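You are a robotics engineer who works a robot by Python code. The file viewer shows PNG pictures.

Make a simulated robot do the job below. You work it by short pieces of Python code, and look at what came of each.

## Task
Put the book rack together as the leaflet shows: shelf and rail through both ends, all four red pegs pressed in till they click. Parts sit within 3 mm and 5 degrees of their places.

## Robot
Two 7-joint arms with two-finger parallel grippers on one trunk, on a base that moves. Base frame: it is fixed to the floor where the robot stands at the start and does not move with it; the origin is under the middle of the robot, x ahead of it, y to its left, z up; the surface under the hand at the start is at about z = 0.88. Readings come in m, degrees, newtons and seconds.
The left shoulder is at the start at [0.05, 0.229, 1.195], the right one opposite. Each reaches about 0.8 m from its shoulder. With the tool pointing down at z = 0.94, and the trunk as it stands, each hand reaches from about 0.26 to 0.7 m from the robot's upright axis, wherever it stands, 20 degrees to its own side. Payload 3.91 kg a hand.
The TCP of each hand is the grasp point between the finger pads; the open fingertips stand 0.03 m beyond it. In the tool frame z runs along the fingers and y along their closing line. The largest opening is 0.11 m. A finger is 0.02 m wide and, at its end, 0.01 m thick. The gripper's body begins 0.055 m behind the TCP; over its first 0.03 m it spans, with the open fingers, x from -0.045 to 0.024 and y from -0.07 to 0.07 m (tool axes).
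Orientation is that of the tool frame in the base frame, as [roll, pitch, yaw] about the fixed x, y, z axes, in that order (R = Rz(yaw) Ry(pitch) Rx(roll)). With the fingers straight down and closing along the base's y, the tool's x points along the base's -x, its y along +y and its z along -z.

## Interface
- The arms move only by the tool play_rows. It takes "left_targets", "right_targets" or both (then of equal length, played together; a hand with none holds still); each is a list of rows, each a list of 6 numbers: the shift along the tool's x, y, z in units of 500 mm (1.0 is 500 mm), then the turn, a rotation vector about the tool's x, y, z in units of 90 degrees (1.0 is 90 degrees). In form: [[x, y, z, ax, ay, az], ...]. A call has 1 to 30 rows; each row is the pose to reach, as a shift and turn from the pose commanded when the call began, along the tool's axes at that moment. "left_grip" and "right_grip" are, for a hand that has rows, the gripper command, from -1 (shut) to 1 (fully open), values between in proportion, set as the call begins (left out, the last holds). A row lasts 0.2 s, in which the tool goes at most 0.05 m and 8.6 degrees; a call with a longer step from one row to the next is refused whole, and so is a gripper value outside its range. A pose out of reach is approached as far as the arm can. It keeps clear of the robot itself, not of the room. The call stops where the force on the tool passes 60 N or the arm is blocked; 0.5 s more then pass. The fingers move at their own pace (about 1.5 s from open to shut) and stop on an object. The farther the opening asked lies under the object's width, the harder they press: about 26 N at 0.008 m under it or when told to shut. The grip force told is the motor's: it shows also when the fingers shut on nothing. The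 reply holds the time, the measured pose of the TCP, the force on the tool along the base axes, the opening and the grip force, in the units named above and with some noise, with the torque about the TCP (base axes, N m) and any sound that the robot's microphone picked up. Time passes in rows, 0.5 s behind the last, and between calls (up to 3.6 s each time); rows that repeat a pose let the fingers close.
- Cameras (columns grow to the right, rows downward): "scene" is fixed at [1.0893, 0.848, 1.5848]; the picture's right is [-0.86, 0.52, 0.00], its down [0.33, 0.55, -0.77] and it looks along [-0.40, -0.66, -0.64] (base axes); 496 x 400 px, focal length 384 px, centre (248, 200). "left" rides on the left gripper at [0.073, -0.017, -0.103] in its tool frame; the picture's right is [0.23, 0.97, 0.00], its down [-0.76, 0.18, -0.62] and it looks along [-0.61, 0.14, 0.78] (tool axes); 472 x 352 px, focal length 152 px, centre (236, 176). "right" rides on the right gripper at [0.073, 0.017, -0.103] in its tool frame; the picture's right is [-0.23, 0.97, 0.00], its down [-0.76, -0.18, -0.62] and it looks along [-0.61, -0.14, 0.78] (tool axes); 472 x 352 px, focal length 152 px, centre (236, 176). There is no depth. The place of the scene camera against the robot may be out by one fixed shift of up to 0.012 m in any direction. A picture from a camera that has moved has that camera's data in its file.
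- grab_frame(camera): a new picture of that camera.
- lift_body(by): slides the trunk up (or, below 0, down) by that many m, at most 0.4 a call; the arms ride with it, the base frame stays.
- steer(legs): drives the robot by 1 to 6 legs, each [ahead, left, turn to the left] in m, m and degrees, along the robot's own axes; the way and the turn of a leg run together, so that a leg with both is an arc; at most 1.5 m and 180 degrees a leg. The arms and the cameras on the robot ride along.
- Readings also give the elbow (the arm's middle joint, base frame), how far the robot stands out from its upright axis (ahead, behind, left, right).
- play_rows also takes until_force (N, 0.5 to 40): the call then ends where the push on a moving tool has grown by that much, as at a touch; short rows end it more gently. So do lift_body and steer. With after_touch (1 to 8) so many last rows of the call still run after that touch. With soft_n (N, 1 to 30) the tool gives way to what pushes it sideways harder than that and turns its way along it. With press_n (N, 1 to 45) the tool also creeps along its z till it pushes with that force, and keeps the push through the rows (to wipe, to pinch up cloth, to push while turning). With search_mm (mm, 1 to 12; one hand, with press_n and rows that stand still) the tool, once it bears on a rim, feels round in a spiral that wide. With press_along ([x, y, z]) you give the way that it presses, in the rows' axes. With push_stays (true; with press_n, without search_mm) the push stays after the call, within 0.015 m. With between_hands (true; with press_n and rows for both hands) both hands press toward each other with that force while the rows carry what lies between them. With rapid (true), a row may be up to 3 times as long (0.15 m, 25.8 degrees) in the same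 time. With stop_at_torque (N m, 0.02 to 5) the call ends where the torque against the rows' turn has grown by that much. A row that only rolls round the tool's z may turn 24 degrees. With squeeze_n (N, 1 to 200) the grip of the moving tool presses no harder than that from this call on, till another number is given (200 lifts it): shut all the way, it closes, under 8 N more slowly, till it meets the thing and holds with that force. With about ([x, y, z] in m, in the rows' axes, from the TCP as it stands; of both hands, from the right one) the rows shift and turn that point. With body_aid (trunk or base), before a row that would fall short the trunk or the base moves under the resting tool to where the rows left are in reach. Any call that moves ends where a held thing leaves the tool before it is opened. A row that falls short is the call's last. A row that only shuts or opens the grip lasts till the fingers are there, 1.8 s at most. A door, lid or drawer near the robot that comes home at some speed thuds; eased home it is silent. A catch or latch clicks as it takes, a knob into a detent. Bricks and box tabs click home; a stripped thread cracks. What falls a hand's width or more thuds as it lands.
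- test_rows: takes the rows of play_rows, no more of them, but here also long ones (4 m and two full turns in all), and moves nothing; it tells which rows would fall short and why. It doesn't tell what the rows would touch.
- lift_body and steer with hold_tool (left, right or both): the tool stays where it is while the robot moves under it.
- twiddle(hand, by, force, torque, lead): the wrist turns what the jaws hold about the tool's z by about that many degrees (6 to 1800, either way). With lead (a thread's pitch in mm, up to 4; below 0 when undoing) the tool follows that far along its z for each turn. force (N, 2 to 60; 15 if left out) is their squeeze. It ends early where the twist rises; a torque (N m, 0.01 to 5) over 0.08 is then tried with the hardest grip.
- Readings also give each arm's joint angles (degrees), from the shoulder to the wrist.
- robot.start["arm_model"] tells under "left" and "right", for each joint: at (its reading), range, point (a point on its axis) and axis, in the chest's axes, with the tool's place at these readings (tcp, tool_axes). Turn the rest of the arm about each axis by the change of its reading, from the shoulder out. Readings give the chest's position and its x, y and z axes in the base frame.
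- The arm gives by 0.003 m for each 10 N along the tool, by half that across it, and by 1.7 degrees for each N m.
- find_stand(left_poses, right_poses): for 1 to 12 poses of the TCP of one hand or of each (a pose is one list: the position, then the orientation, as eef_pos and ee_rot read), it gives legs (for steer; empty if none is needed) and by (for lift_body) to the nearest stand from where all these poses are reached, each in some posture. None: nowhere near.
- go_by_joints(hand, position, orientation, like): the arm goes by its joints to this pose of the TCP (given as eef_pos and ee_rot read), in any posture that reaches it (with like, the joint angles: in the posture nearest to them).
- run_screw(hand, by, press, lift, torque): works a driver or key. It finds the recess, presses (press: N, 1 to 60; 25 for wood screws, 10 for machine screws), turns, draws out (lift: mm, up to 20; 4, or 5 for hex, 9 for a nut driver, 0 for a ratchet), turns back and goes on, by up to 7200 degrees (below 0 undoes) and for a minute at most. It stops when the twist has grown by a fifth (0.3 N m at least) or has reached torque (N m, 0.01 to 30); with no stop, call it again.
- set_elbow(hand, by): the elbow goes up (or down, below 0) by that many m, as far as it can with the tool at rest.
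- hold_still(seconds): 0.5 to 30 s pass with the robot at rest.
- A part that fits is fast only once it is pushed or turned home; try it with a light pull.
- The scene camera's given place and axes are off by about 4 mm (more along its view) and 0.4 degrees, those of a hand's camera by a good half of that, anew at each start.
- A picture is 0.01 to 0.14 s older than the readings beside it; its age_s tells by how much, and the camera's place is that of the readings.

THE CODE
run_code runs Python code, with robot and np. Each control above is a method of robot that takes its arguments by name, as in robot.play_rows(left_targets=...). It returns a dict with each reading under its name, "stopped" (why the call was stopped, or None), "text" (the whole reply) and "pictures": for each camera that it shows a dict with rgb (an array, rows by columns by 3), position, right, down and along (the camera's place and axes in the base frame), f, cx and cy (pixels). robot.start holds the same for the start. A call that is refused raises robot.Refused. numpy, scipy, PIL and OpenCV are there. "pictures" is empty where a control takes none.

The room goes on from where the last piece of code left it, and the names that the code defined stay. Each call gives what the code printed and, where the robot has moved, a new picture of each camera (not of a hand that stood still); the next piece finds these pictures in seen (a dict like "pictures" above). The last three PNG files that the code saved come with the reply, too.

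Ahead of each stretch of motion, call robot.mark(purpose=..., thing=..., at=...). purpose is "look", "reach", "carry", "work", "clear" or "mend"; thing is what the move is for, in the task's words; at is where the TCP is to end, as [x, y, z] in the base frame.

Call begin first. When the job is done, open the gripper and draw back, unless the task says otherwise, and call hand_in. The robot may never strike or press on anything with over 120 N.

Request:
begin()

```text
The code runs in /workdir/runs/start0.
time: 0.0
left_eef_pos: [0.316, 0.2711, 1.2344]
left_ee_rot: [180.0, 0.0, -180.0]
left_wrist_force: [0.1, -0.5, -0.8]
left_moment: [-0.02, 0.0, 0.03]
left_width: 0.1103
left_finger_force: 0.1
left_joint angles: [-7.6, 127.6, 38.1, 116.6, -44.5, 94.0, -136.1]
left_elbow: [0.0899, 0.4646, 1.3916]
right_eef_pos: [0.4074, -0.0885, 1.2344]
right_ee_rot: [180.0, 0.0, 179.9]
right_wrist_force: [0.1, -0.3, 0.1]
right_moment: [0.02, -0.02, 0.02]
right_width: 0.1101
right_finger_force: 0.0
right_joint angles: [125.9, 27.4, -94.3, 93.6, -57.3, 100.1, -112.0]
right_elbow: [0.2806, -0.3552, 1.3602]
trunk travel left (down, up): [-0.415, 0.088]
robot x, y, heading: [0.0016, 0.0033, -0.2]
stands out: [0.452, 0.295, 0.541, 0.415]
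chest position: [0.0011, 0.0008, 1.1946]
chest axes: [[1.0, 0.0, 0.0], [0.0, 1.0, 0.0], [0.0, 0.0, 1.0]]
at 0 s; pictures: scene, right, left
```

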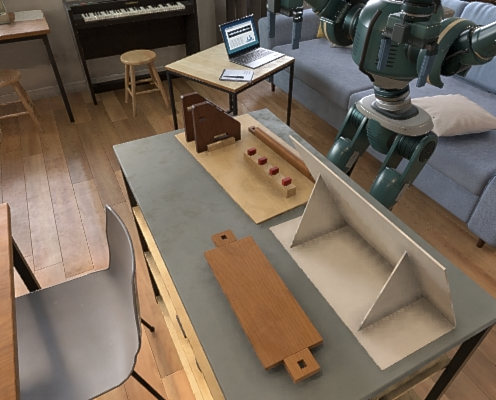

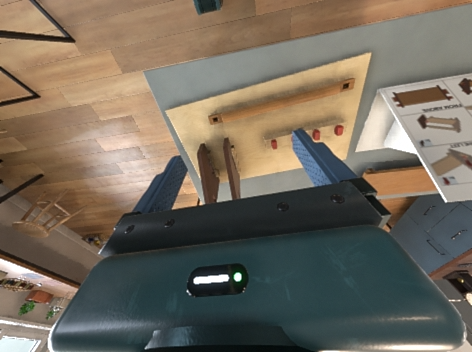

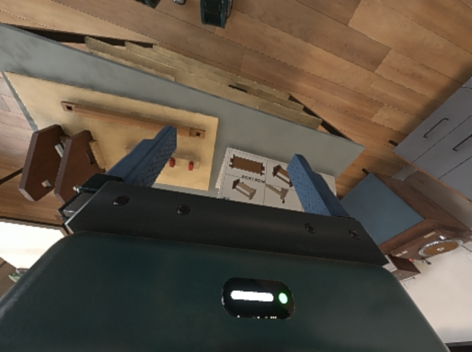

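```python
from PIL import Image
import json
print(robot.start.keys())
P=robot.start['pictures']
for k,v in P.items():
    print(k,{a:b for a,b in v.items() if a!='rgb'})
def up(rgb,box=None,s=3,name='a.png'):
    im=Image.fromarray(np.asarray(rgb).astype(np.uint8))
    if box: im=im.crop(box)
    im=im.resize((int(im.width*s),int(im.height*s)),Image.BICUBIC); im.save(name)
up(P['scene']['rgb'],(100,70,496,400),4,'a.png')
up(np.rot90(P['right']['rgb'],2),None,3,'b.png')
up(np.rot90(P['left']['rgb'],2),None,3,'c.png')
print(robot.start['arm_model'])
```

```text
dict_keys(['stopped', 'text', 'time', 'left_eef_pos', 'left_ee_rot', 'left_wrist_force', 'left_moment', 'left_width', 'left_finger_force', 'left_joint angles', 'left_elbow', 'right_eef_pos', 'right_ee_rot', 'right_wrist_force', 'right_moment', 'right_width', 'right_finger_force', 'right_joint angles', 'right_elbow', 'trunk travel left (down, up)', 'robot x, y, heading', 'stands out', 'chest position', 'chest axes', 'pictures', 'arm_model'])
scene {'position': array([1.0893, 0.848 , 1.5848]), 'right': array([-0.8554,  0.518 ,  0.    ]), 'down': array([ 0.3312,  0.547 , -0.7688]), 'along': array([-0.3982, -0.6577, -0.6395]), 'f': 383.5, 'cx': 248.0, 'cy': 200.0, 'age_s': 0.022}
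right {'position': array([ 0.3341, -0.0709,  1.3361]), 'right': array([0.2286, 0.9735, 0.0018]), 'down': array([ 0.7609, -0.1799,  0.6235]), 'along': array([ 0.6072, -0.1412, -0.7819]), 'f': 151.6, 'cx': 236.0, 'cy': 176.0, 'age_s': 0.049}
left {'position': array([0.2428, 0.2532, 1.3365]), 'right': array([-2.271e-01,  9.739e-01,  4.000e-04]), 'down': array([0.7621, 0.1774, 0.6226]), 'along': array([ 0.6063,  0.1417, -0.7825]), 'f': 151.6, 'cx': 236.0, 'cy': 176.0, 'age_s': 0.042}
{'left': {'at': [-7.59, 127.59, 38.14, 116.61, -44.49, 94.0, -136.13], 'range': [[-66.0, 170.0], [-23.0, 147.0], [-147.0, 147.0], [2.0, 144.0], [-164.0, 164.0], [-115.0, 115.0], [-172.0, 172.0]], 'point': [[0.05, 0.1646, 0.0], [0.05, 0.229, 0.0], [0.0575, 0.3027, 0.0562], [0.0918, 0.4671, 0.1951], [0.1698, 0.4115, 0.216], [0.3165, 0.2704, 0.2303], [0.3165, 0.2704, 0.1753]], 'axis': [[0.0, -1.0, 0.0], [0.9912, 0.0, -0.132], [-0.0805, -0.7924, -0.6046], [0.5299, 0.4797, -0.6993], [-0.7187, 0.6918, -0.07], [0.6935, 0.7205, -0.0004], [0.0001, 0.0005, 1.0]], 'slides': [False, False, False, False, False, False, False], 'tcp': [0.3164, 0.2703, 0.0403], 'tool_axes': [[-1.0, 0.0007, 0.0001], [0.0007, 1.0, -0.0005], [-0.0001, -0.0005, -1.0]]}, 'right': {'at': [125.86, 27.4, -94.27, 93.56, -57.32, 100.09, -112.0], 'range': [[-66.0, 170.0], [-23.0, 147.0], [-147.0, 147.0], [2.0, 144.0], [-164.0, 164.0], [-115.0, 115.0], [-172.0, 172.0]], 'point': [[0.05, -0.1646, 0.0], [0.05, -0.229, 0.0], [0.1169, -0.2718, 0.0484], [0.2814, -0.3539, 0.1654], [0.3318, -0.2744, 0.1929], [0.4073, -0.0883, 0.2287], [0.4073, -0.0883, 0.1737]], 'axis': [[0.0, -1.0, 0.0], [0.5857, 0.0, -0.8105], [0.7196, -0.4602, 0.52], [-0.5564, 0.0661, 0.8283], [0.37, 0.9123, 0.1757], [-0.9267, 0.3759, -0.0005], [0.0007, 0.0004, -1.0]], 'slides':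 [False, False, False, False, False, False, False], 'tcp': [0.4074, -0.0883, 0.0387], 'tool_axes': [[-1.0, 0.0015, -0.0007], [0.0015, 1.0, 0.0004], [0.0007, 0.0004, -1.0]]}}
at 0 s; pictures: a.png, b.png, c.png
```

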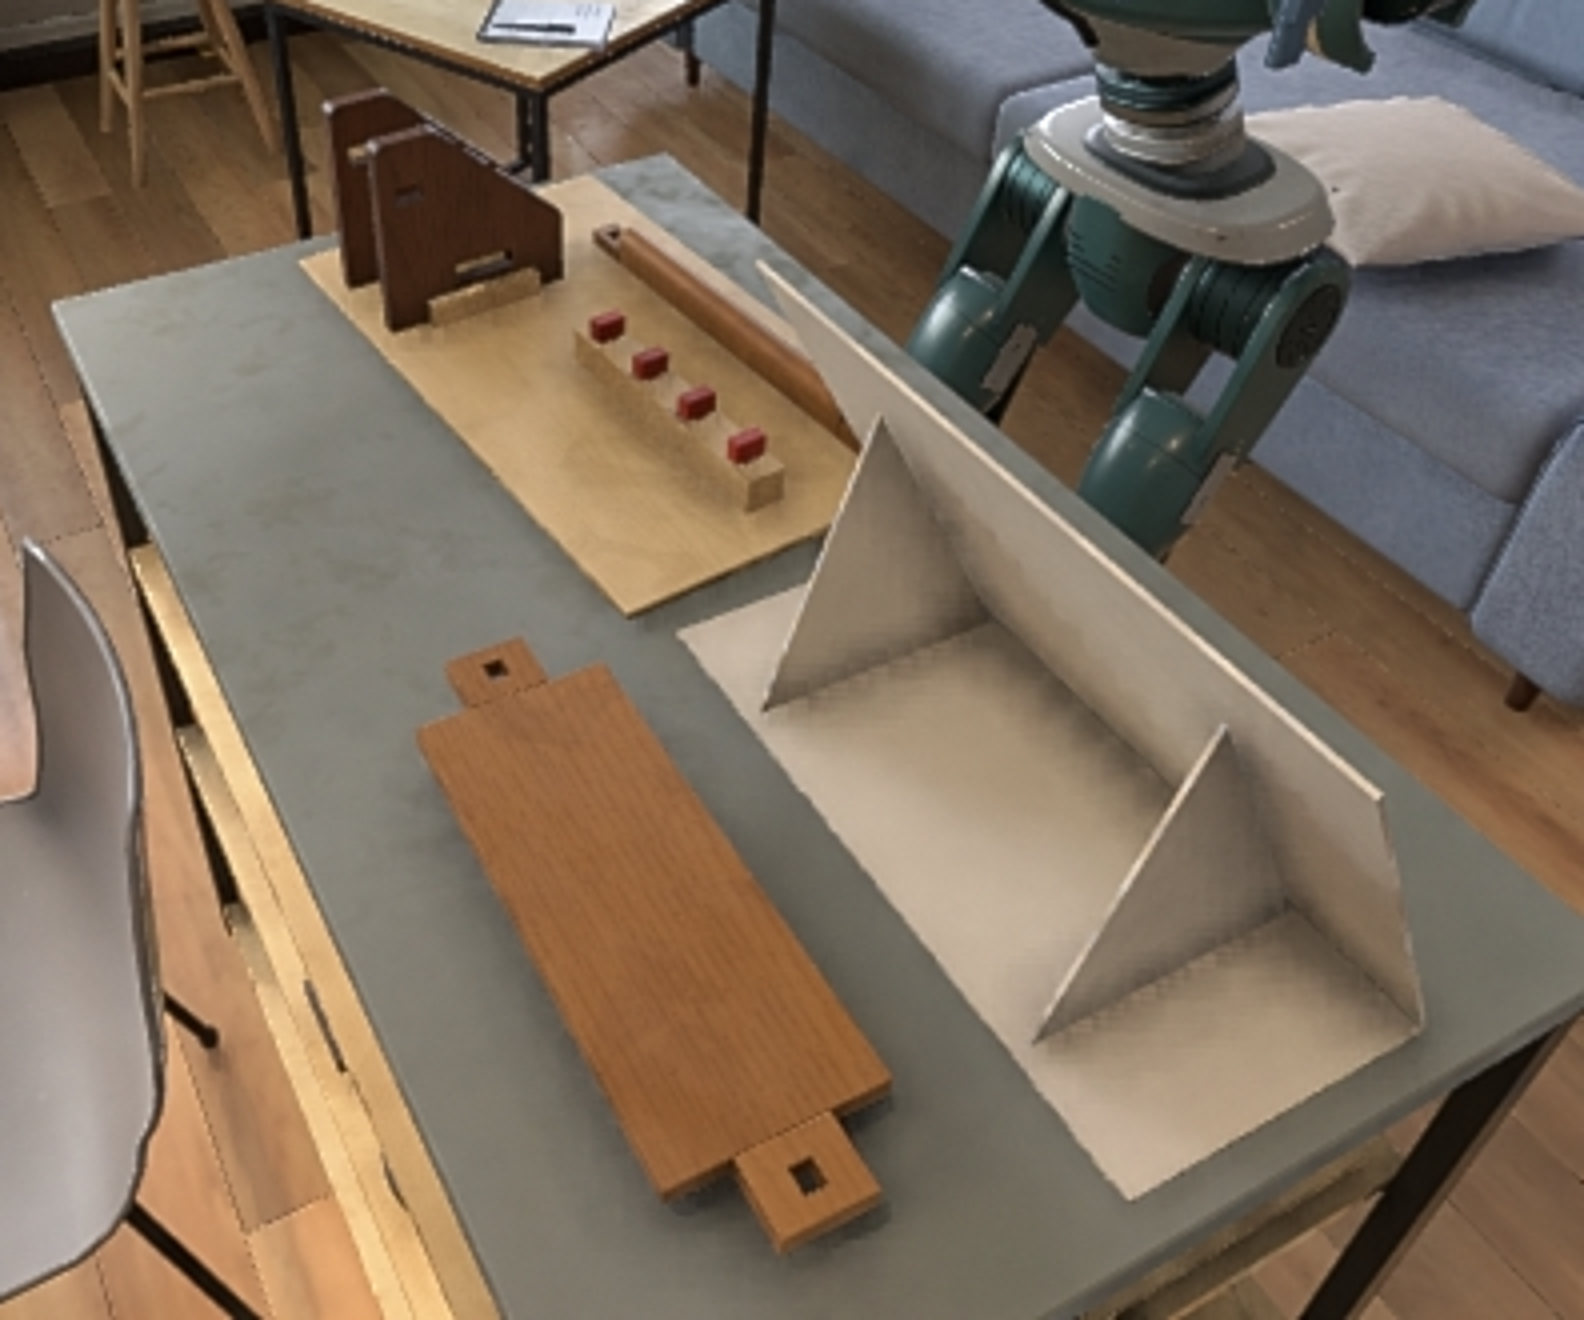

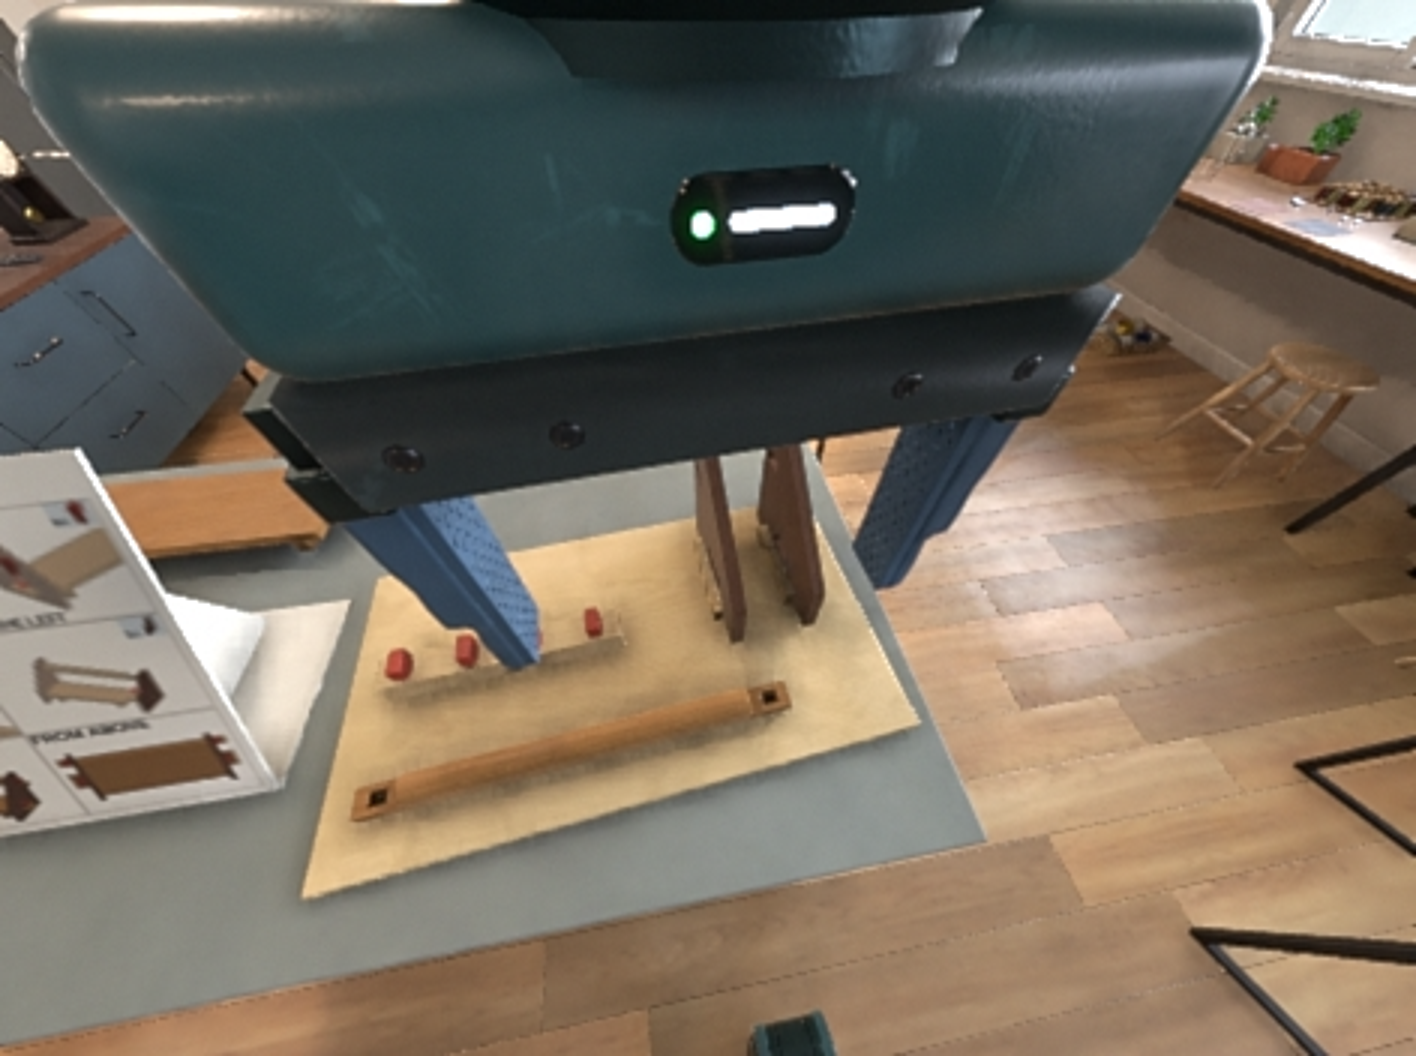

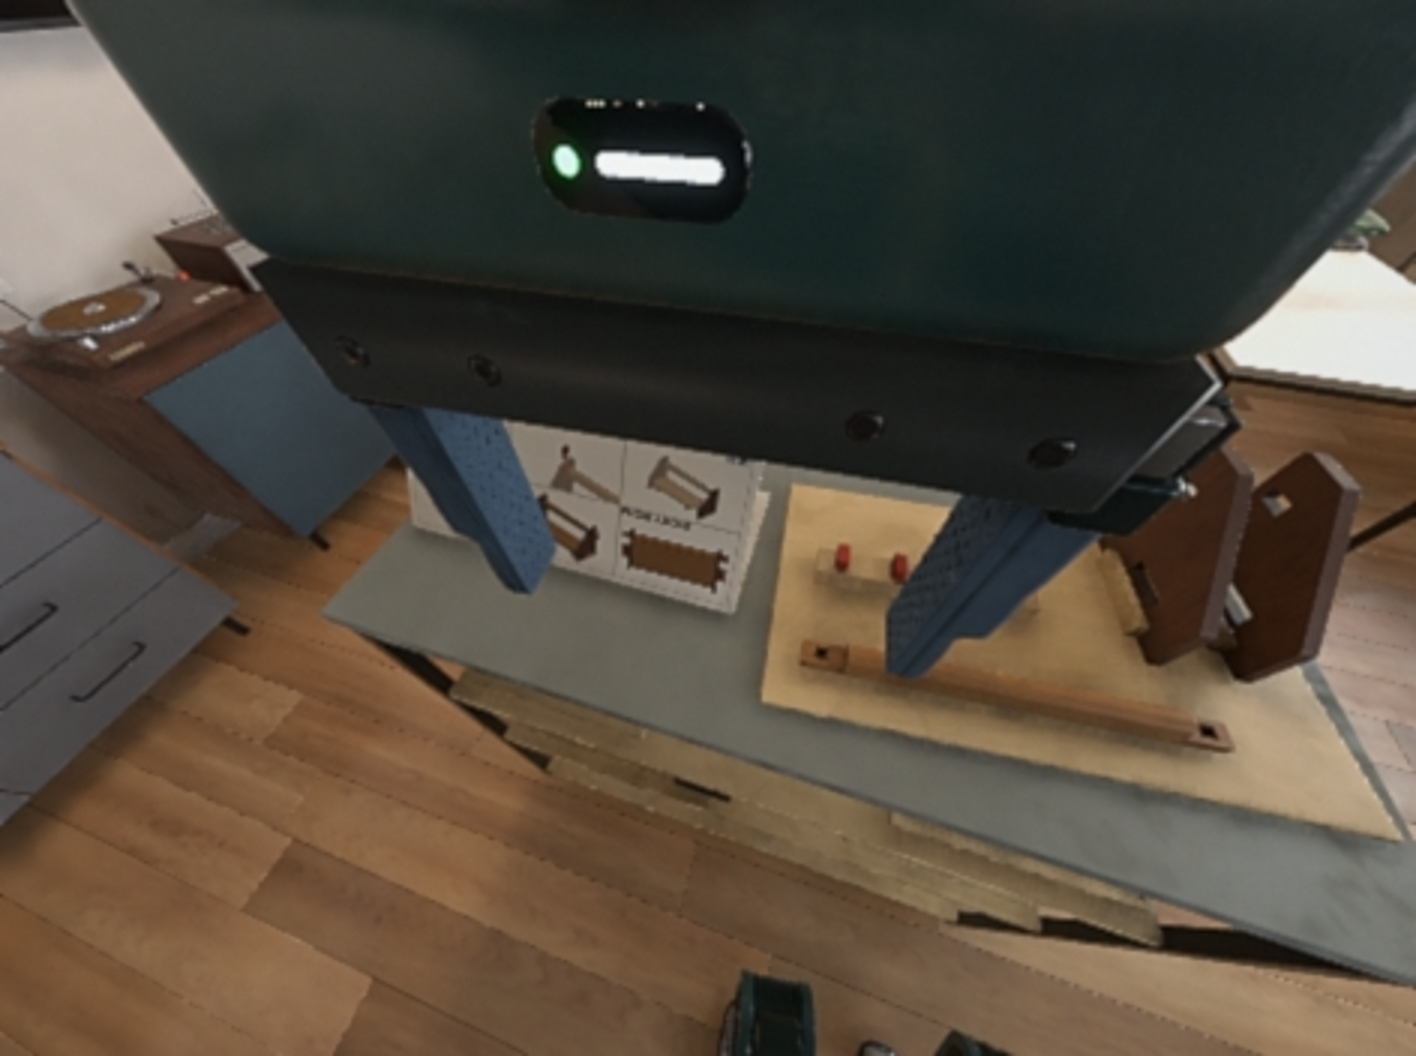

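```python
from scipy.spatial.transform import Rotation as Rot
from PIL import ImageDraw
import cv2, time
def grab(cam,n=4):
    ims=[]
    for i in range(n):
        r=robot.grab_frame(camera=cam)
        p=r['pictures'][cam]; ims.append(np.asarray(p['rgb']).astype(float))
    p=dict(p); p['rgb']=np.mean(ims,0); p['r']={k:v for k,v in r.items() if k!='pictures'}
    return p
def ray(p,u,v):
    d=np.array(p['along'])+np.array(p['right'])*(u-p['cx'])/p['f']+np.array(p['down'])*(v-p['cy'])/p['f']
    return np.array(p['position']),d/np.linalg.norm(d)
def onz(p,u,v,z):
    o,d=ray(p,u,v); return o+d*(z-o[2])/d[2]
def proj(p,X):
    X=np.asarray(X,float)-p['position']
    z=X@p['along']; return np.stack([p['cx']+p['f']*(X@p['right'])/z,p['cy']+p['f']*(X@p['down'])/z],-1)
def tri(obs):
    A=np.zeros((3,3));b=np.zeros(3)
    for p,u,v in obs:
        o,d=ray(p,u,v);M=np.eye(3)-np.outer(d,d);A+=M;b+=M@o
    X=np.linalg.solve(A,b)
    return X,[np.round(proj(p,X)-[u,v],2) for p,u,v in obs]
def crop(p,box,s,name,gain=1.0,gamma=1.0,step=10,pts=None,lines=None):
    a=np.clip(255*(np.asarray(p['rgb'],float)*gain/255)**gamma,0,255).astype(np.uint8)
    im=Image.fromarray(a).crop(box); im=im.resize((im.width*s,im.height*s),Image.BICUBIC)
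    d=ImageDraw.Draw(im)
    for u in range((box[0]+step-1)//step*step,box[2],step):
        x=(u-box[0])*s; d.line([(x,0),(x,8)],fill=(255,255,0)); d.text((x+2,8),str(u),fill=(255,255,0))
    for v in range((box[1]+step-1)//step*step,box[3],step):
        y=(v-box[1])*s; d.line([(0,y),(8,y)],fill=(255,255,0)); d.text((10,y-5),str(v),fill=(255,255,0))
    if pts is not None:
        for u,v in pts:
            x=(u-box[0])*s;y=(v-box[1])*s; d.ellipse([x-2,y-2,x+2,y+2],outline=(0,255,255))
    if lines is not None:
        for L in lines:
            q=proj(p,np.array(L)); d.line([((u-box[0])*s,(v-box[1])*s) for u,v in q],fill=(0,255,255))
    im.save(name)
t=time.time()
S0=grab('scene',8);R0=grab('right',8);L0=grab('left',8)
print(time.time()-t, S0['r'])
crop(S0,(170,80,310,210),10,'a.png',gamma=0.8)
crop(R0,(160,40,472,220),5,'b.png')
crop(L0,(0,70,340,220),5,'c.png',gamma=0.8)
```

```text
8.588908433914185 {'stopped': None, 'text': 'taken', 'taken': ''}
at 0 s; pictures: a.png, b.png, c.png
```

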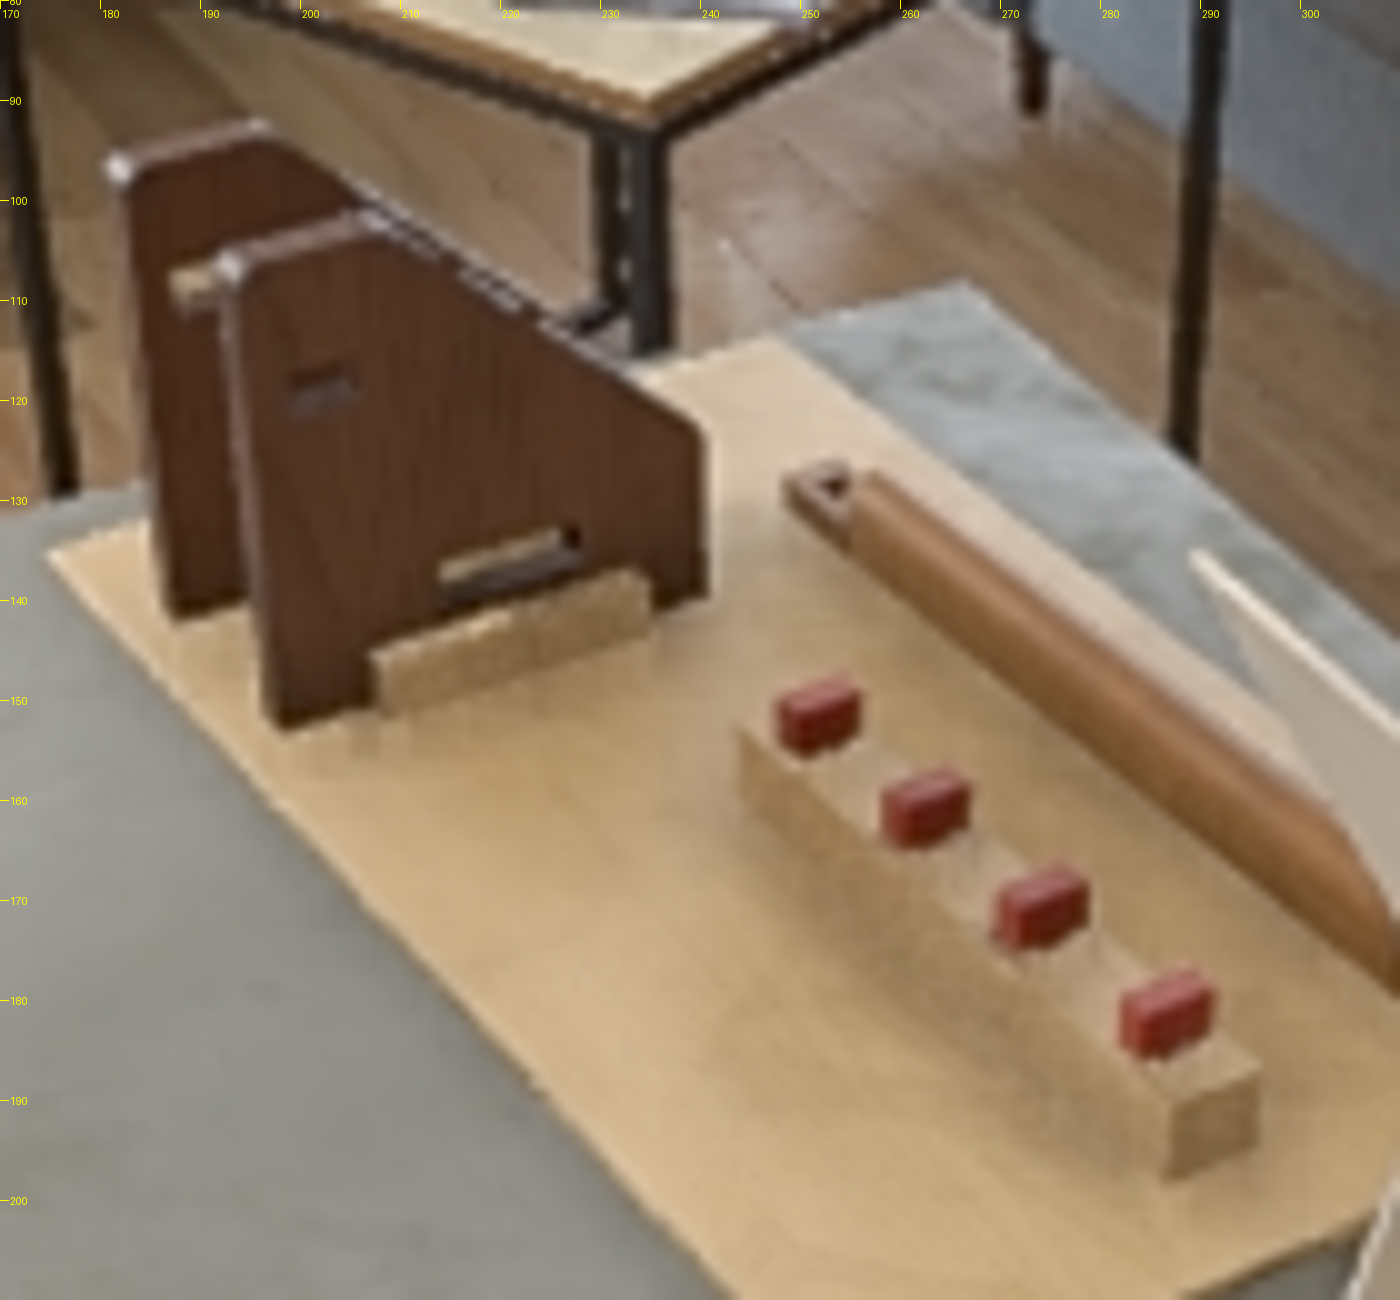

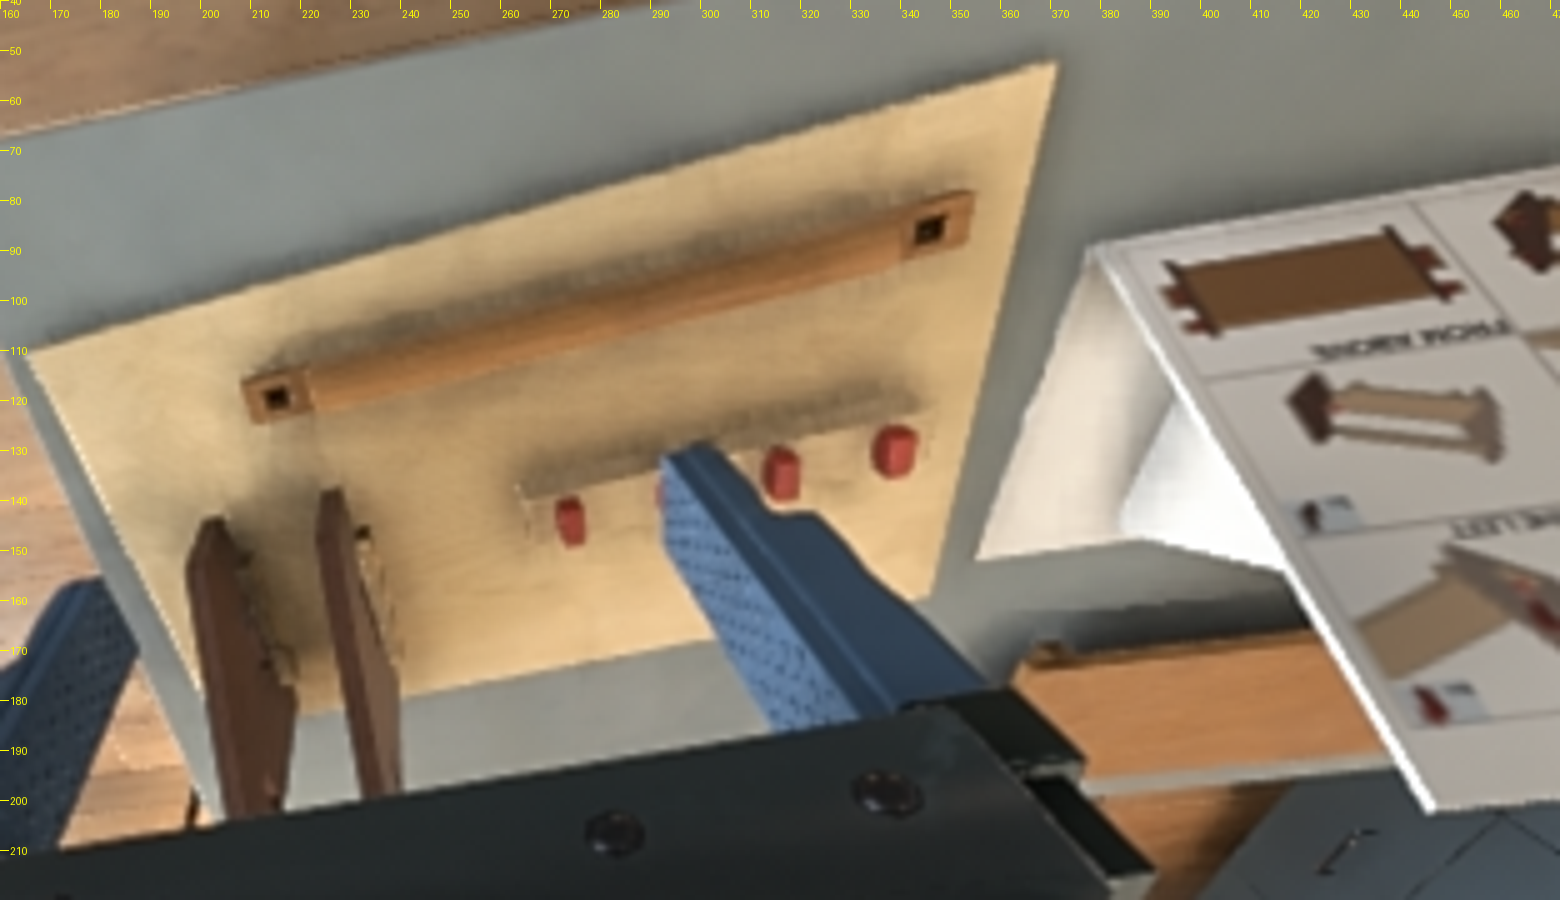

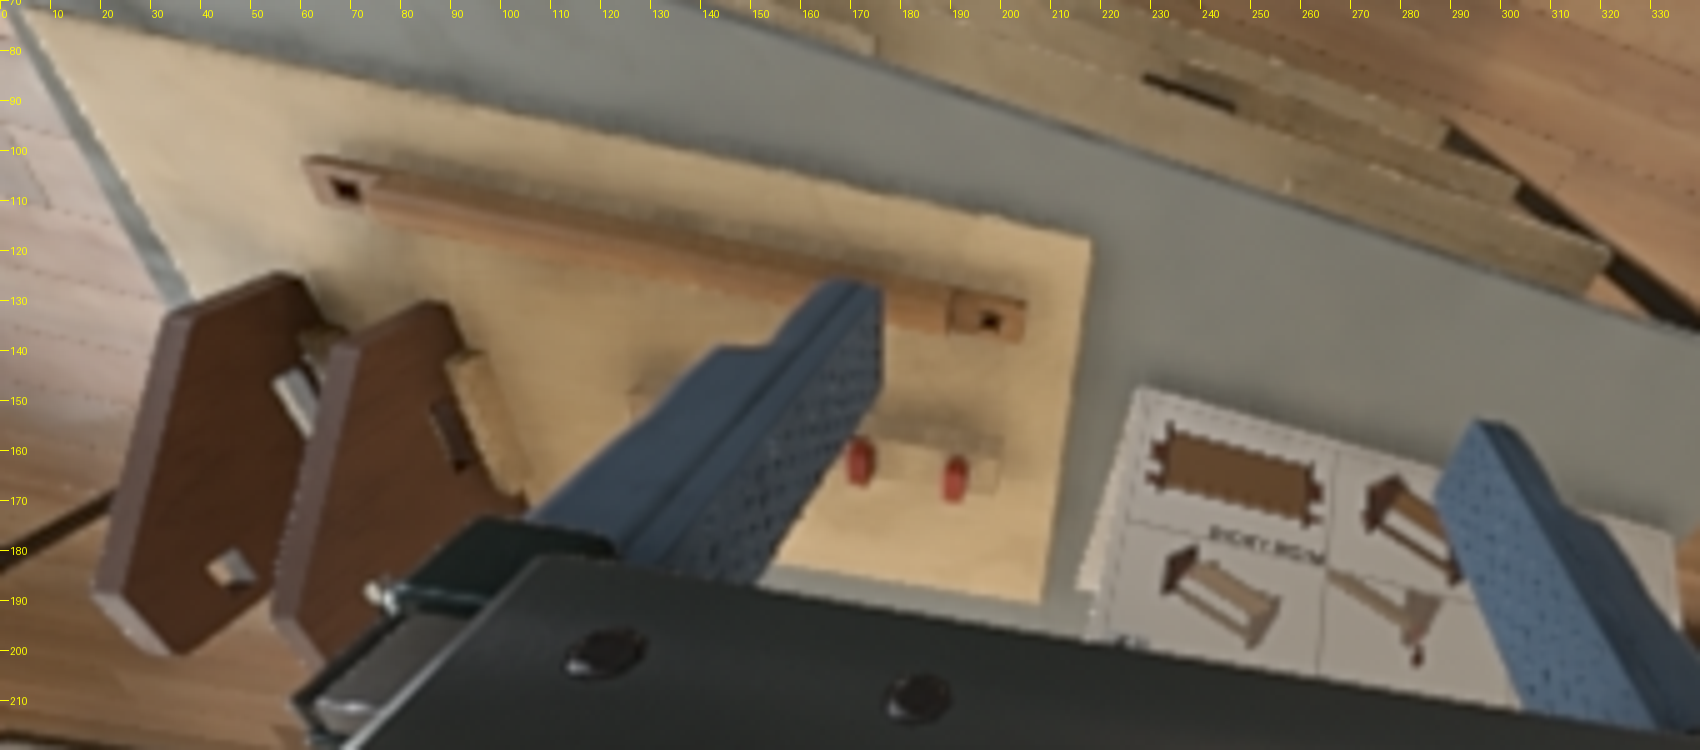

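```python
np.set_printoptions(precision=4,suppress=True,linewidth=150)
print('board near-left corner',tri([(R0,371.3,52.2),(L0,218.3,118)]))
print('board far-left',tri([(R0,346.5,159),(L0,208,190.3),(S0,100+630/4,70+613/4)]))
print('board near-right',tri([(R0,164.5,111),(S0,247.5,113.6),(L0,4,72)]))
print('rail hole L',tri([(R0,345.8,85.8),(L0,198,134)]))
print('rail hole R',tri([(R0,215.2,119.5),(L0,69,107.5),(S0,253.3,128.3)]))
print('peg L',tri([(R0,340,131),(L0,191,167),(S0,286.7,179.5)]))
print('peg2',tri([(R0,317,135),(L0,171.5,163),(S0,274.3,169)]))
print('peg4',tri([(R0,274.4,145),(S0,251.8,149.7)]))
print('leaflet bottom right',tri([(R0,378.5,89),(L0,228,147.5)]))
print('leaflet top right',tri([(R0,446,202),(S0,289.5,135.5)]))
print('stand far right',tri([(R0,355.5,152),(L0,215.5,187.5),(S0,100+678/4,70+634/4)]))
for nm,(x,y) in dict(lbl=(1422,1030),sfl=(1130,1198),sfr=(678,634),tabFR=(52,302),tabNR=(665,153),tabfar=(500,1315),tabL1=(1584,995),tabL2=(1060,1315),tabnear=(1584,925)).items():
    print(nm,onz(S0,100+x/4,70+y/4,0.88))
crop(S0,(190,220,340,395),8,'a.png',gamma=0.8)
```

```text
board near-left corner (array([0.3981, 0.2361, 0.8814]), [array([-0.25, -1.47]), array([0.07, 1.12])])
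board far-left (array([0.6884, 0.2361, 0.8942]), [array([ 0.57, -0.93]), array([-1.15,  0.8 ]), array([0.41, 1.  ])])
board near-right (array([ 0.4028, -0.2862,  0.9015]), [array([-0.14, -1.24]), array([0.43, 1.49]), array([-3.95,  1.28])])
rail hole L (array([0.4537, 0.1839, 0.8968]), [array([-0.29, -1.04]), array([0.08, 0.87])])
rail hole R (array([ 0.4534, -0.1582,  0.9136]), [array([-0.54, -0.81]), array([-2.9 ,  1.94]), array([1.19, 1.81])])
peg L (array([0.5517, 0.1703, 0.9401]), [array([ 1.57, -1.39]), array([-2.13,  0.86]), array([0.25, 1.5 ])])
peg2 (array([0.5509, 0.1099, 0.9391]), [array([ 0.82, -0.88]), array([-2.09,  0.92]), array([0.64, 1.48])])
peg4 (array([ 0.5543, -0.0106,  0.9453]), [array([-0.26,  0.39]), array([0.37, 0.16])])
leaflet bottom right (array([0.4882, 0.2829, 0.8757]), [array([-0.22, -0.7 ]), array([0.02, 0.56])])
leaflet top right (array([0.6246, 0.2556, 1.1499]), [array([ 1.  , -0.59]), array([-0.74, -0.09])])
stand far right (array([0.6699, 0.2637, 0.8892]), [array([ 0.84, -0.98]), array([-1.08,  0.63]), array([0.12, 0.87])])
lbl [0.498 0.694 0.88 ]
sfl [0.6922 0.6794 0.88  ]
sfr [0.6628 0.2531 0.88  ]
tabFR [ 0.8977 -0.3719  0.88  ]
tabNR [ 0.2877 -0.3338  0.88  ]
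tabfar [0.9703 0.5728 0.88  ]
tabL1 [0.4076 0.7248 0.88  ]
tabL2 [0.7583 0.7012 0.88  ]
tabnear [0.3666 0.6988 0.88  ]
at 0 s; pictures: a.png
```

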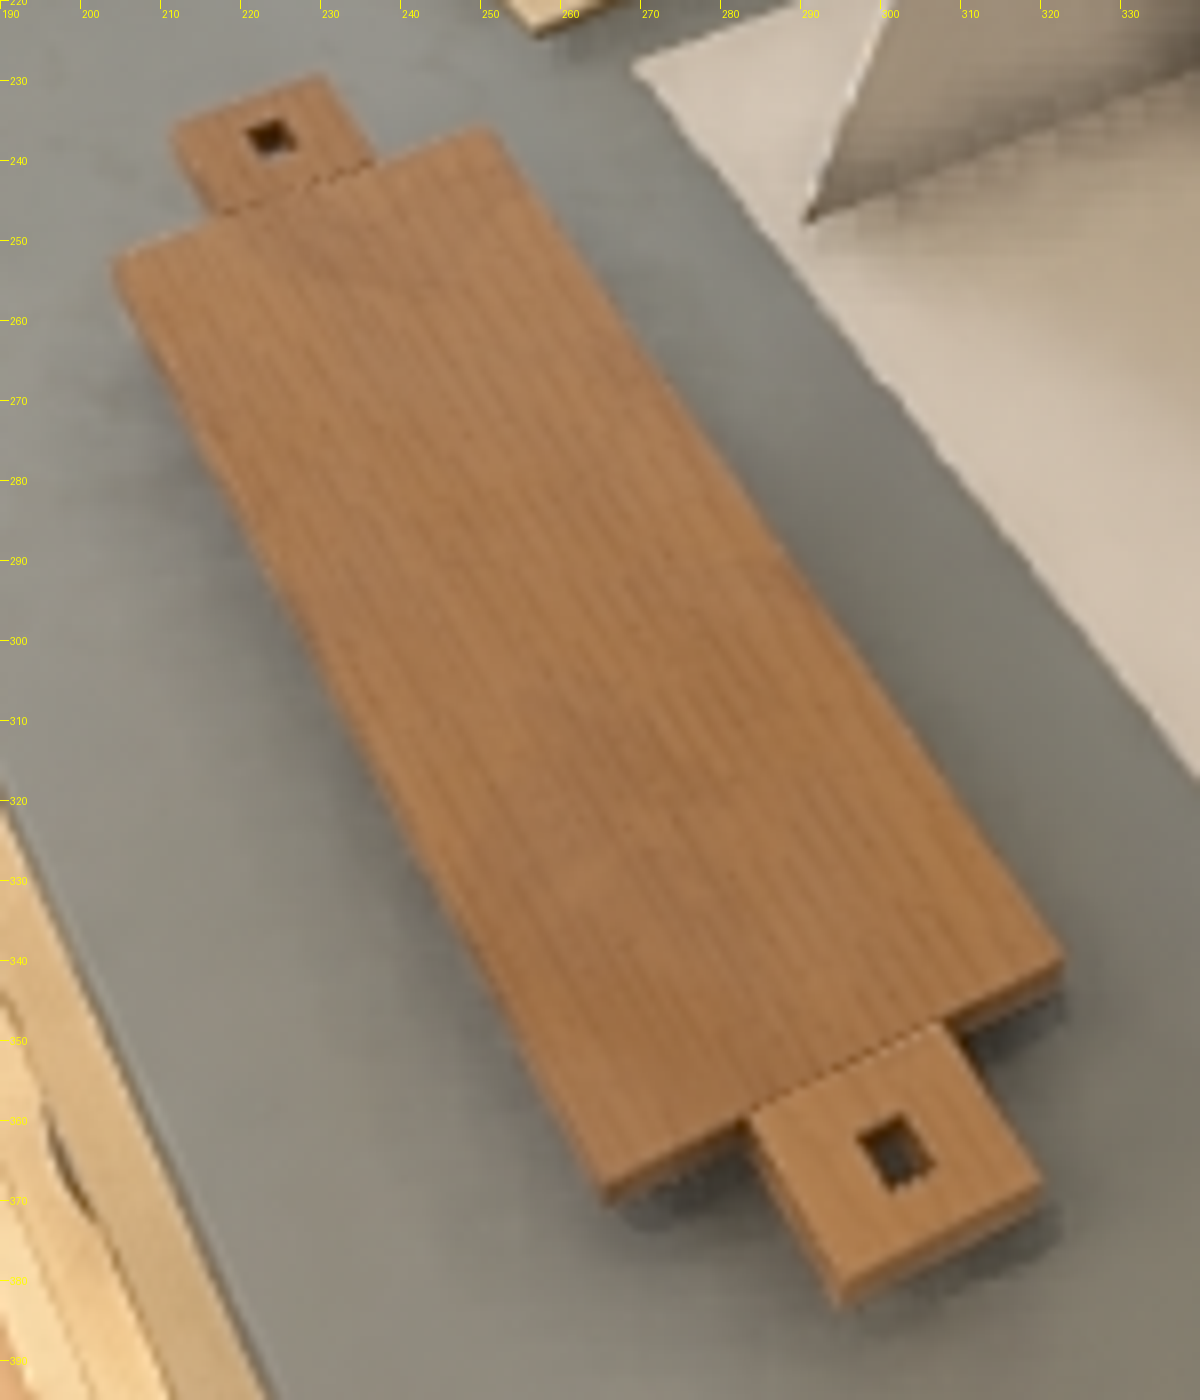

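```python
from scipy.spatial.transform import Slerp
from scipy.interpolate import CubicSpline, PchipInterpolator
last={k:v for k,v in robot.start.items() if k!='pictures'}
def E(rpy): return Rot.from_euler('xyz',rpy,degrees=True)
def meas(h): return np.array(last[h+'_eef_pos'],float),E(last[h+'_ee_rot'])
cmd={h:meas(h) for h in('left','right')}
def RZ(a): return Rot.from_euler('z',a,degrees=True)
def RY(a): return Rot.from_euler('y',a,degrees=True)
def RX(a): return Rot.from_euler('x',a,degrees=True)
DOWN=E([180,0,180])
CAM={}
for h,p in (('left',L0),('right',R0)):
    x,R=meas(h); Ri=R.inv()
    CAM[h]=dict(position=Ri.apply(p['position']-x),right=Ri.apply(p['right']),down=Ri.apply(p['down']),along=Ri.apply(p['along']))
print(CAM)
def vcam(h,x,R):
    c=CAM[h]; return dict(position=x+R.apply(c['position']),right=R.apply(c['right']),down=R.apply(c['down']),along=R.apply(c['along']),f=151.6,cx=236.,cy=176.)
def torows(h,poses):
    x0,R0_=cmd[h]; Ri=R0_.inv()
    return [list(map(float,np.r_[Ri.apply(np.asarray(x)-x0)/0.5,(Ri*R).as_rotvec(degrees=True)/90])) for x,R in poses]
def path(h,wps,v=0.042,w=7.5,n=None,blend=0.04,start=None):
    """poses through waypoints with rounded corners and eased ends"""
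    W=[start or cmd[h]]+[(np.asarray(x,float),R) for x,R in wps]
    c=[0]
    for a,b in zip(W[:-1],W[1:]):
        c.append(c[-1]+max(np.linalg.norm(b[0]-a[0])/v,np.degrees((a[1].inv()*b[1]).magnitude())/w,1e-4))
    c=np.array(c);T=c[-1]
    X=np.array([a[0] for a in W]); sl=Slerp(c,Rot.concatenate([a[1] for a in W]))
    def pos(s):
        p=np.array([np.interp(s,c,X[:,i]) for i in range(3)])
        for k in range(1,len(W)-1):
            b=min(blend/v,0.45*(c[k]-c[k-1]),0.45*(c[k+1]-c[k]))
            if b>1e-6 and abs(s-c[k])<b:
                A=np.array([np.interp(c[k]-b,c,X[:,i]) for i in range(3)]);B=np.array([np.interp(c[k]+b,c,X[:,i]) for i in range(3)])
                t=(s-c[k]+b)/(2*b); p=(1-t)**2*A+2*t*(1-t)*X[k]+t*t*B
        return p
    if n is None: n=int(np.ceil(T+1.8)) if T>0.6 else 2
    wt=np.ones(n)
    if n>=4: wt[0]=wt[-1]=0.35; wt[1]=wt[-2]=0.75
    elif n==3: wt[0]=wt[-1]=0.6
    s=np.cumsum(wt)/wt.sum()*T
    return [(pos(t),sl(min(t,T))) for t in s]
def show(r,hs=('left','right')):
    print('t',r.get('time'),'stopped',r.get('stopped'))
    for h in hs:
        print(' ',h,r[h+'_eef_pos'],r[h+'_ee_rot'],'F',r[h+'_wrist_force'],'M',r[h+'_moment'],'w',r[h+'_width'],'g',r[h+'_finger_force'],'q',r[h+'_joint angles'],'el',r[h+'_elbow'])
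    std=set(robot.start.keys())
    for k in r:
        if k not in std: print('  ',k,':',r[k])
def upd(r,sync=()):
    global last
    last.update({k:v for k,v in r.items() if k!='pictures'})
    for h in sync: cmd[h]=meas(h)
    return r
def gw(w): return float(np.clip(w/0.11*2-1,-1,1))
def play(left=None,right=None,lg=None,rg=None,quiet=False,**kw):
    a={};hs=[]
    if left is not None and right is not None:
        n=max(len(left),len(right)); left=left+[left[-1]]*(n-len(left)); right=right+[right[-1]]*(n-len(right))
    for h,ps,g in(('left',left,lg),('right',right,rg)):
        if ps is not None:
            a[h+'_targets']=torows(h,ps);hs.append(h)
            if g is not None: a[h+'_grip']=gw(g)
    r=robot.play_rows(**a,**kw); upd(r)
    for h,ps in(('left',left),('right',right)):
        if ps is not None:
            cmd[h]=ps[-1] if (r['stopped'] is None and not any(k in kw for k in('press_n','soft_n'))) else meas(h)
    if not quiet: show(r,hs)
    return r
def test(left=None,right=None):
    a={}
    if left is not None:a['left_targets']=torows('left',left)
    if right is not None:a['right_targets']=torows('right',right)
    r=robot.test_rows(**a); print(r['text']); return r
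LF=np.array([[0.488,0.275,0.88],[0.51,0.69,0.88],[0.645,0.68,1.15],[0.62,0.26,1.15]])
for pit,yaw,C in [(35,-15,[0.36,0.48,1.25]),(45,-15,[0.34,0.48,1.22]),(55,-15,[0.31,0.48,1.2])]:
    R=RZ(-4)*RY(-pit)*RZ(-13)*DOWN
    x=np.array(C)-R.apply(CAM['left']['position'])
    print(pit,x,proj(vcam('left',x,R),LF).round(0).tolist())
    test(left=path('left',[(x,R)]))
```

```text
{'left': {'position': array([ 0.0732, -0.0179, -0.1021]), 'right': array([ 0.2271,  0.9739, -0.0004]), 'down': array([-0.7621,  0.1774, -0.6226]), 'along': array([-0.6063,  0.1417,  0.7825])}, 'right': {'position': array([ 0.0733,  0.0175, -0.1017]), 'right': array([-0.2269,  0.9739, -0.0018]), 'down': array([-0.7612, -0.1786, -0.6235]), 'along': array([-0.6074, -0.1401,  0.7819])}}
35 [0.4801 0.4726 1.2096] [[113.0, -22.0], [378.0, -28.0], [351.0, 166.0], [131.0, 167.0]]
left hand would fall short: row 7, 8, 9 (row 7: joint 7 at its end (1 is at the shoulder); short by 0.008 m and 1.0 degrees; another posture of the arm reaches the last pose; with body_aid the robot looks for a place from which the rows are in reach)
45 [0.4652 0.4722 1.2011] [[88.0, -68.0], [410.0, -76.0], [349.0, 157.0], [135.0, 158.0]]
left hand would fall short: row 8, 9 (row 8: joint 7 at its end (1 is at the shoulder); short by 0.023 m and 4.0 degrees; another posture of the arm reaches the last pose; with body_aid the robot looks for a place from which the rows are in reach)
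55 [0.4366 0.4721 1.2032] [[66.0, -117.0], [441.0, -127.0], [342.0, 143.0], [142.0, 143.0]]
left hand would fall short: row 8, 9, 10 (row 8: joint 7 at its end (1 is at the shoulder); short by 0.004 m and 1.0 degrees; another posture of the arm reaches the last pose; with body_aid the robot looks for a place from which the rows are in reach)
at 0 s; pictures: scene
```

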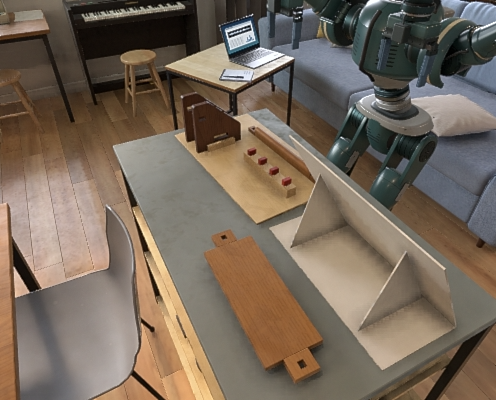

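```python
AM=robot.start['arm_model']
def fk(h,q,chest=None,axes=None,full=False):
    m=AM[h]; R=np.eye(3); t=np.zeros(3); pts=[];axs=[]
    for i in range(7):
        a=np.array(m['axis'][i]);a=a/np.linalg.norm(a);p=np.array(m['point'][i])
        pts.append(R@p+t);axs.append(R@a)
        Ri=Rot.from_rotvec(a*np.radians(q[i]-m['at'][i])).as_matrix()
        t=t+R@(p-Ri@p);R=R@Ri
    x=R@np.array(m['tcp'])+t; Rt=R@np.array(m['tool_axes']).T
    c=np.array(last['chest position'] if chest is None else chest); A=np.array(last['chest axes'] if axes is None else axes).T
    if full: return c+A@x,A@Rt,[c+A@p for p in pts],[A@a for a in axs]
    return c+A@x,Rot.from_matrix(A@Rt)
def ik(h,x,R,q0,chest=None,axes=None,it=80,mid=0.0):
    q=np.array(q0,float); rg=np.array(AM[h]['range'])
    for _ in range(it):
        p,Rm,pts,axs=fk(h,q,chest,axes,True)
        e=np.r_[x-p,0.2*(R*Rot.from_matrix(Rm).inv()).as_rotvec()]
        if np.linalg.norm(e)<1e-4 and mid==0: break
        J=np.array([np.r_[np.cross(axs[i],p-pts[i]),0.2*axs[i]] for i in range(7)]).T
        Jp=J.T@np.linalg.inv(J@J.T+1e-4*np.eye(6))
        dq=np.degrees(Jp@e)
        if mid and _<it-10:
            z=(q-rg.mean(1))/(rg[:,1]-rg[:,0])*2; dq+=(np.eye(7)-Jp@J)@(-mid*z**3)
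        dq*=min(1,15/(np.abs(dq).max()+1e-9)); q=np.clip(q+dq,rg[:,0]+1,rg[:,1]-1)
    return q,np.linalg.norm(e)
for pit,rol,C in [(27,0,[0.35,0.46,1.275]),(27,-6,[0.35,0.47,1.275]),(27,-13,[0.35,0.48,1.275])]:
    R=RZ(-4)*RY(-pit)*RZ(rol)*DOWN
    x=np.array(C)-R.apply(CAM['left']['position'])
    print(pit,x,proj(vcam('left',x,R),LF).round(0).tolist())
    test(left=path('left',[(x,R)])); print(ik('left',x,R,last['left_joint angles']))
```

```text
27 [0.4626 0.4701 1.2173] [[148.0, -3.0], [349.0, 58.0], [322.0, 194.0], [117.0, 159.0]]
every row is in reach
(array([ -14.6048,  108.0991,   33.7442,   92.4289,  -74.9792,   80.058 , -171.    ]), np.float64(0.0014346484260414991))
27 [0.4633 0.4723 1.2179] [[142.0, 10.0], [350.0, 42.0], [332.0, 187.0], [126.0, 168.0]]
left hand would fall short: row 7, 8 (row 7: joint 7 at its end (1 is at the shoulder); short by 0.005 m and 1.0 degrees; another posture of the arm reaches the last pose; with body_aid the robot looks for a place from which the rows are in reach)
(array([ -26.8357,  104.4551,   50.4298,   91.8776,  -79.876 ,   85.1443, -171.    ]), np.float64(0.01998106907189883))
27 [0.4633 0.4731 1.2182] [[138.0, 27.0], [349.0, 23.0], [344.0, 177.0], [138.0, 178.0]]
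left hand would fall short: row 7, 8 (row 7: joint 7 at its end (1 is at the shoulder); short by 0.03 m and 4.0 degrees; another posture of the arm reaches the last pose; with body_aid the robot looks for a place from which the rows are in reach)
(array([ -35.4474,  103.0555,   61.3072,   91.7413,  -82.2987,   87.7207, -171.    ]), np.float64(0.04350477023962015))
at 0 s; pictures: scene
```

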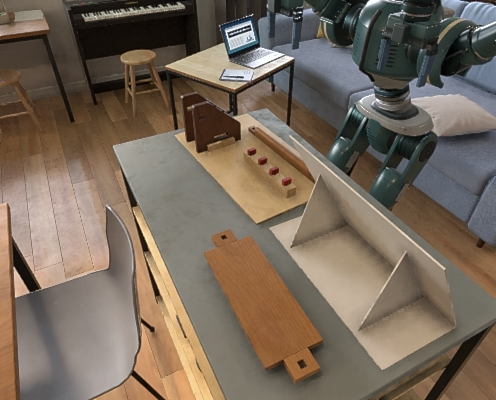

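```python
R=RZ(4)*RY(-36)*RZ(-4)*DOWN; C=[0.345,0.41,1.25]
x=np.array(C)-R.apply(CAM['left']['position'])
print(x,proj(vcam('left',x,R),LF).round(0).tolist())
ps=path('left',[(x,R)])
r=test(left=ps)
if 'every row' in r['text']:
    robot.mark(purpose='look',thing='leaflet',at=x.tolist())
    play(left=ps)
    L1=grab('left',8)
    up(np.rot90(np.clip(L1['rgb']*1.2,0,255)[:200,60:420],2),None,5,'a.png')
```

```text
[0.4639 0.4311 1.2111] [[147.0, -64.0], [374.0, 39.0], [327.0, 183.0], [126.0, 148.0]]
every row is in reach
t 2.1 stopped None
  left [0.4649, 0.4307, 1.2107] [176.9, 35.8, 178.7] F [-0.1, 0.3, -0.6] M [0.04, 0.02, -0.04] w 0.1103 g 0.0 q [-7.7, 106.6, 27.5, 106.5, -85.2, 71.3, -155.2] el [0.082, 0.5228, 1.2912]
   left joints allow a turn about the tool's z of : [10.0, -330.0]
at 2 s; pictures: scene, left, a.png
```

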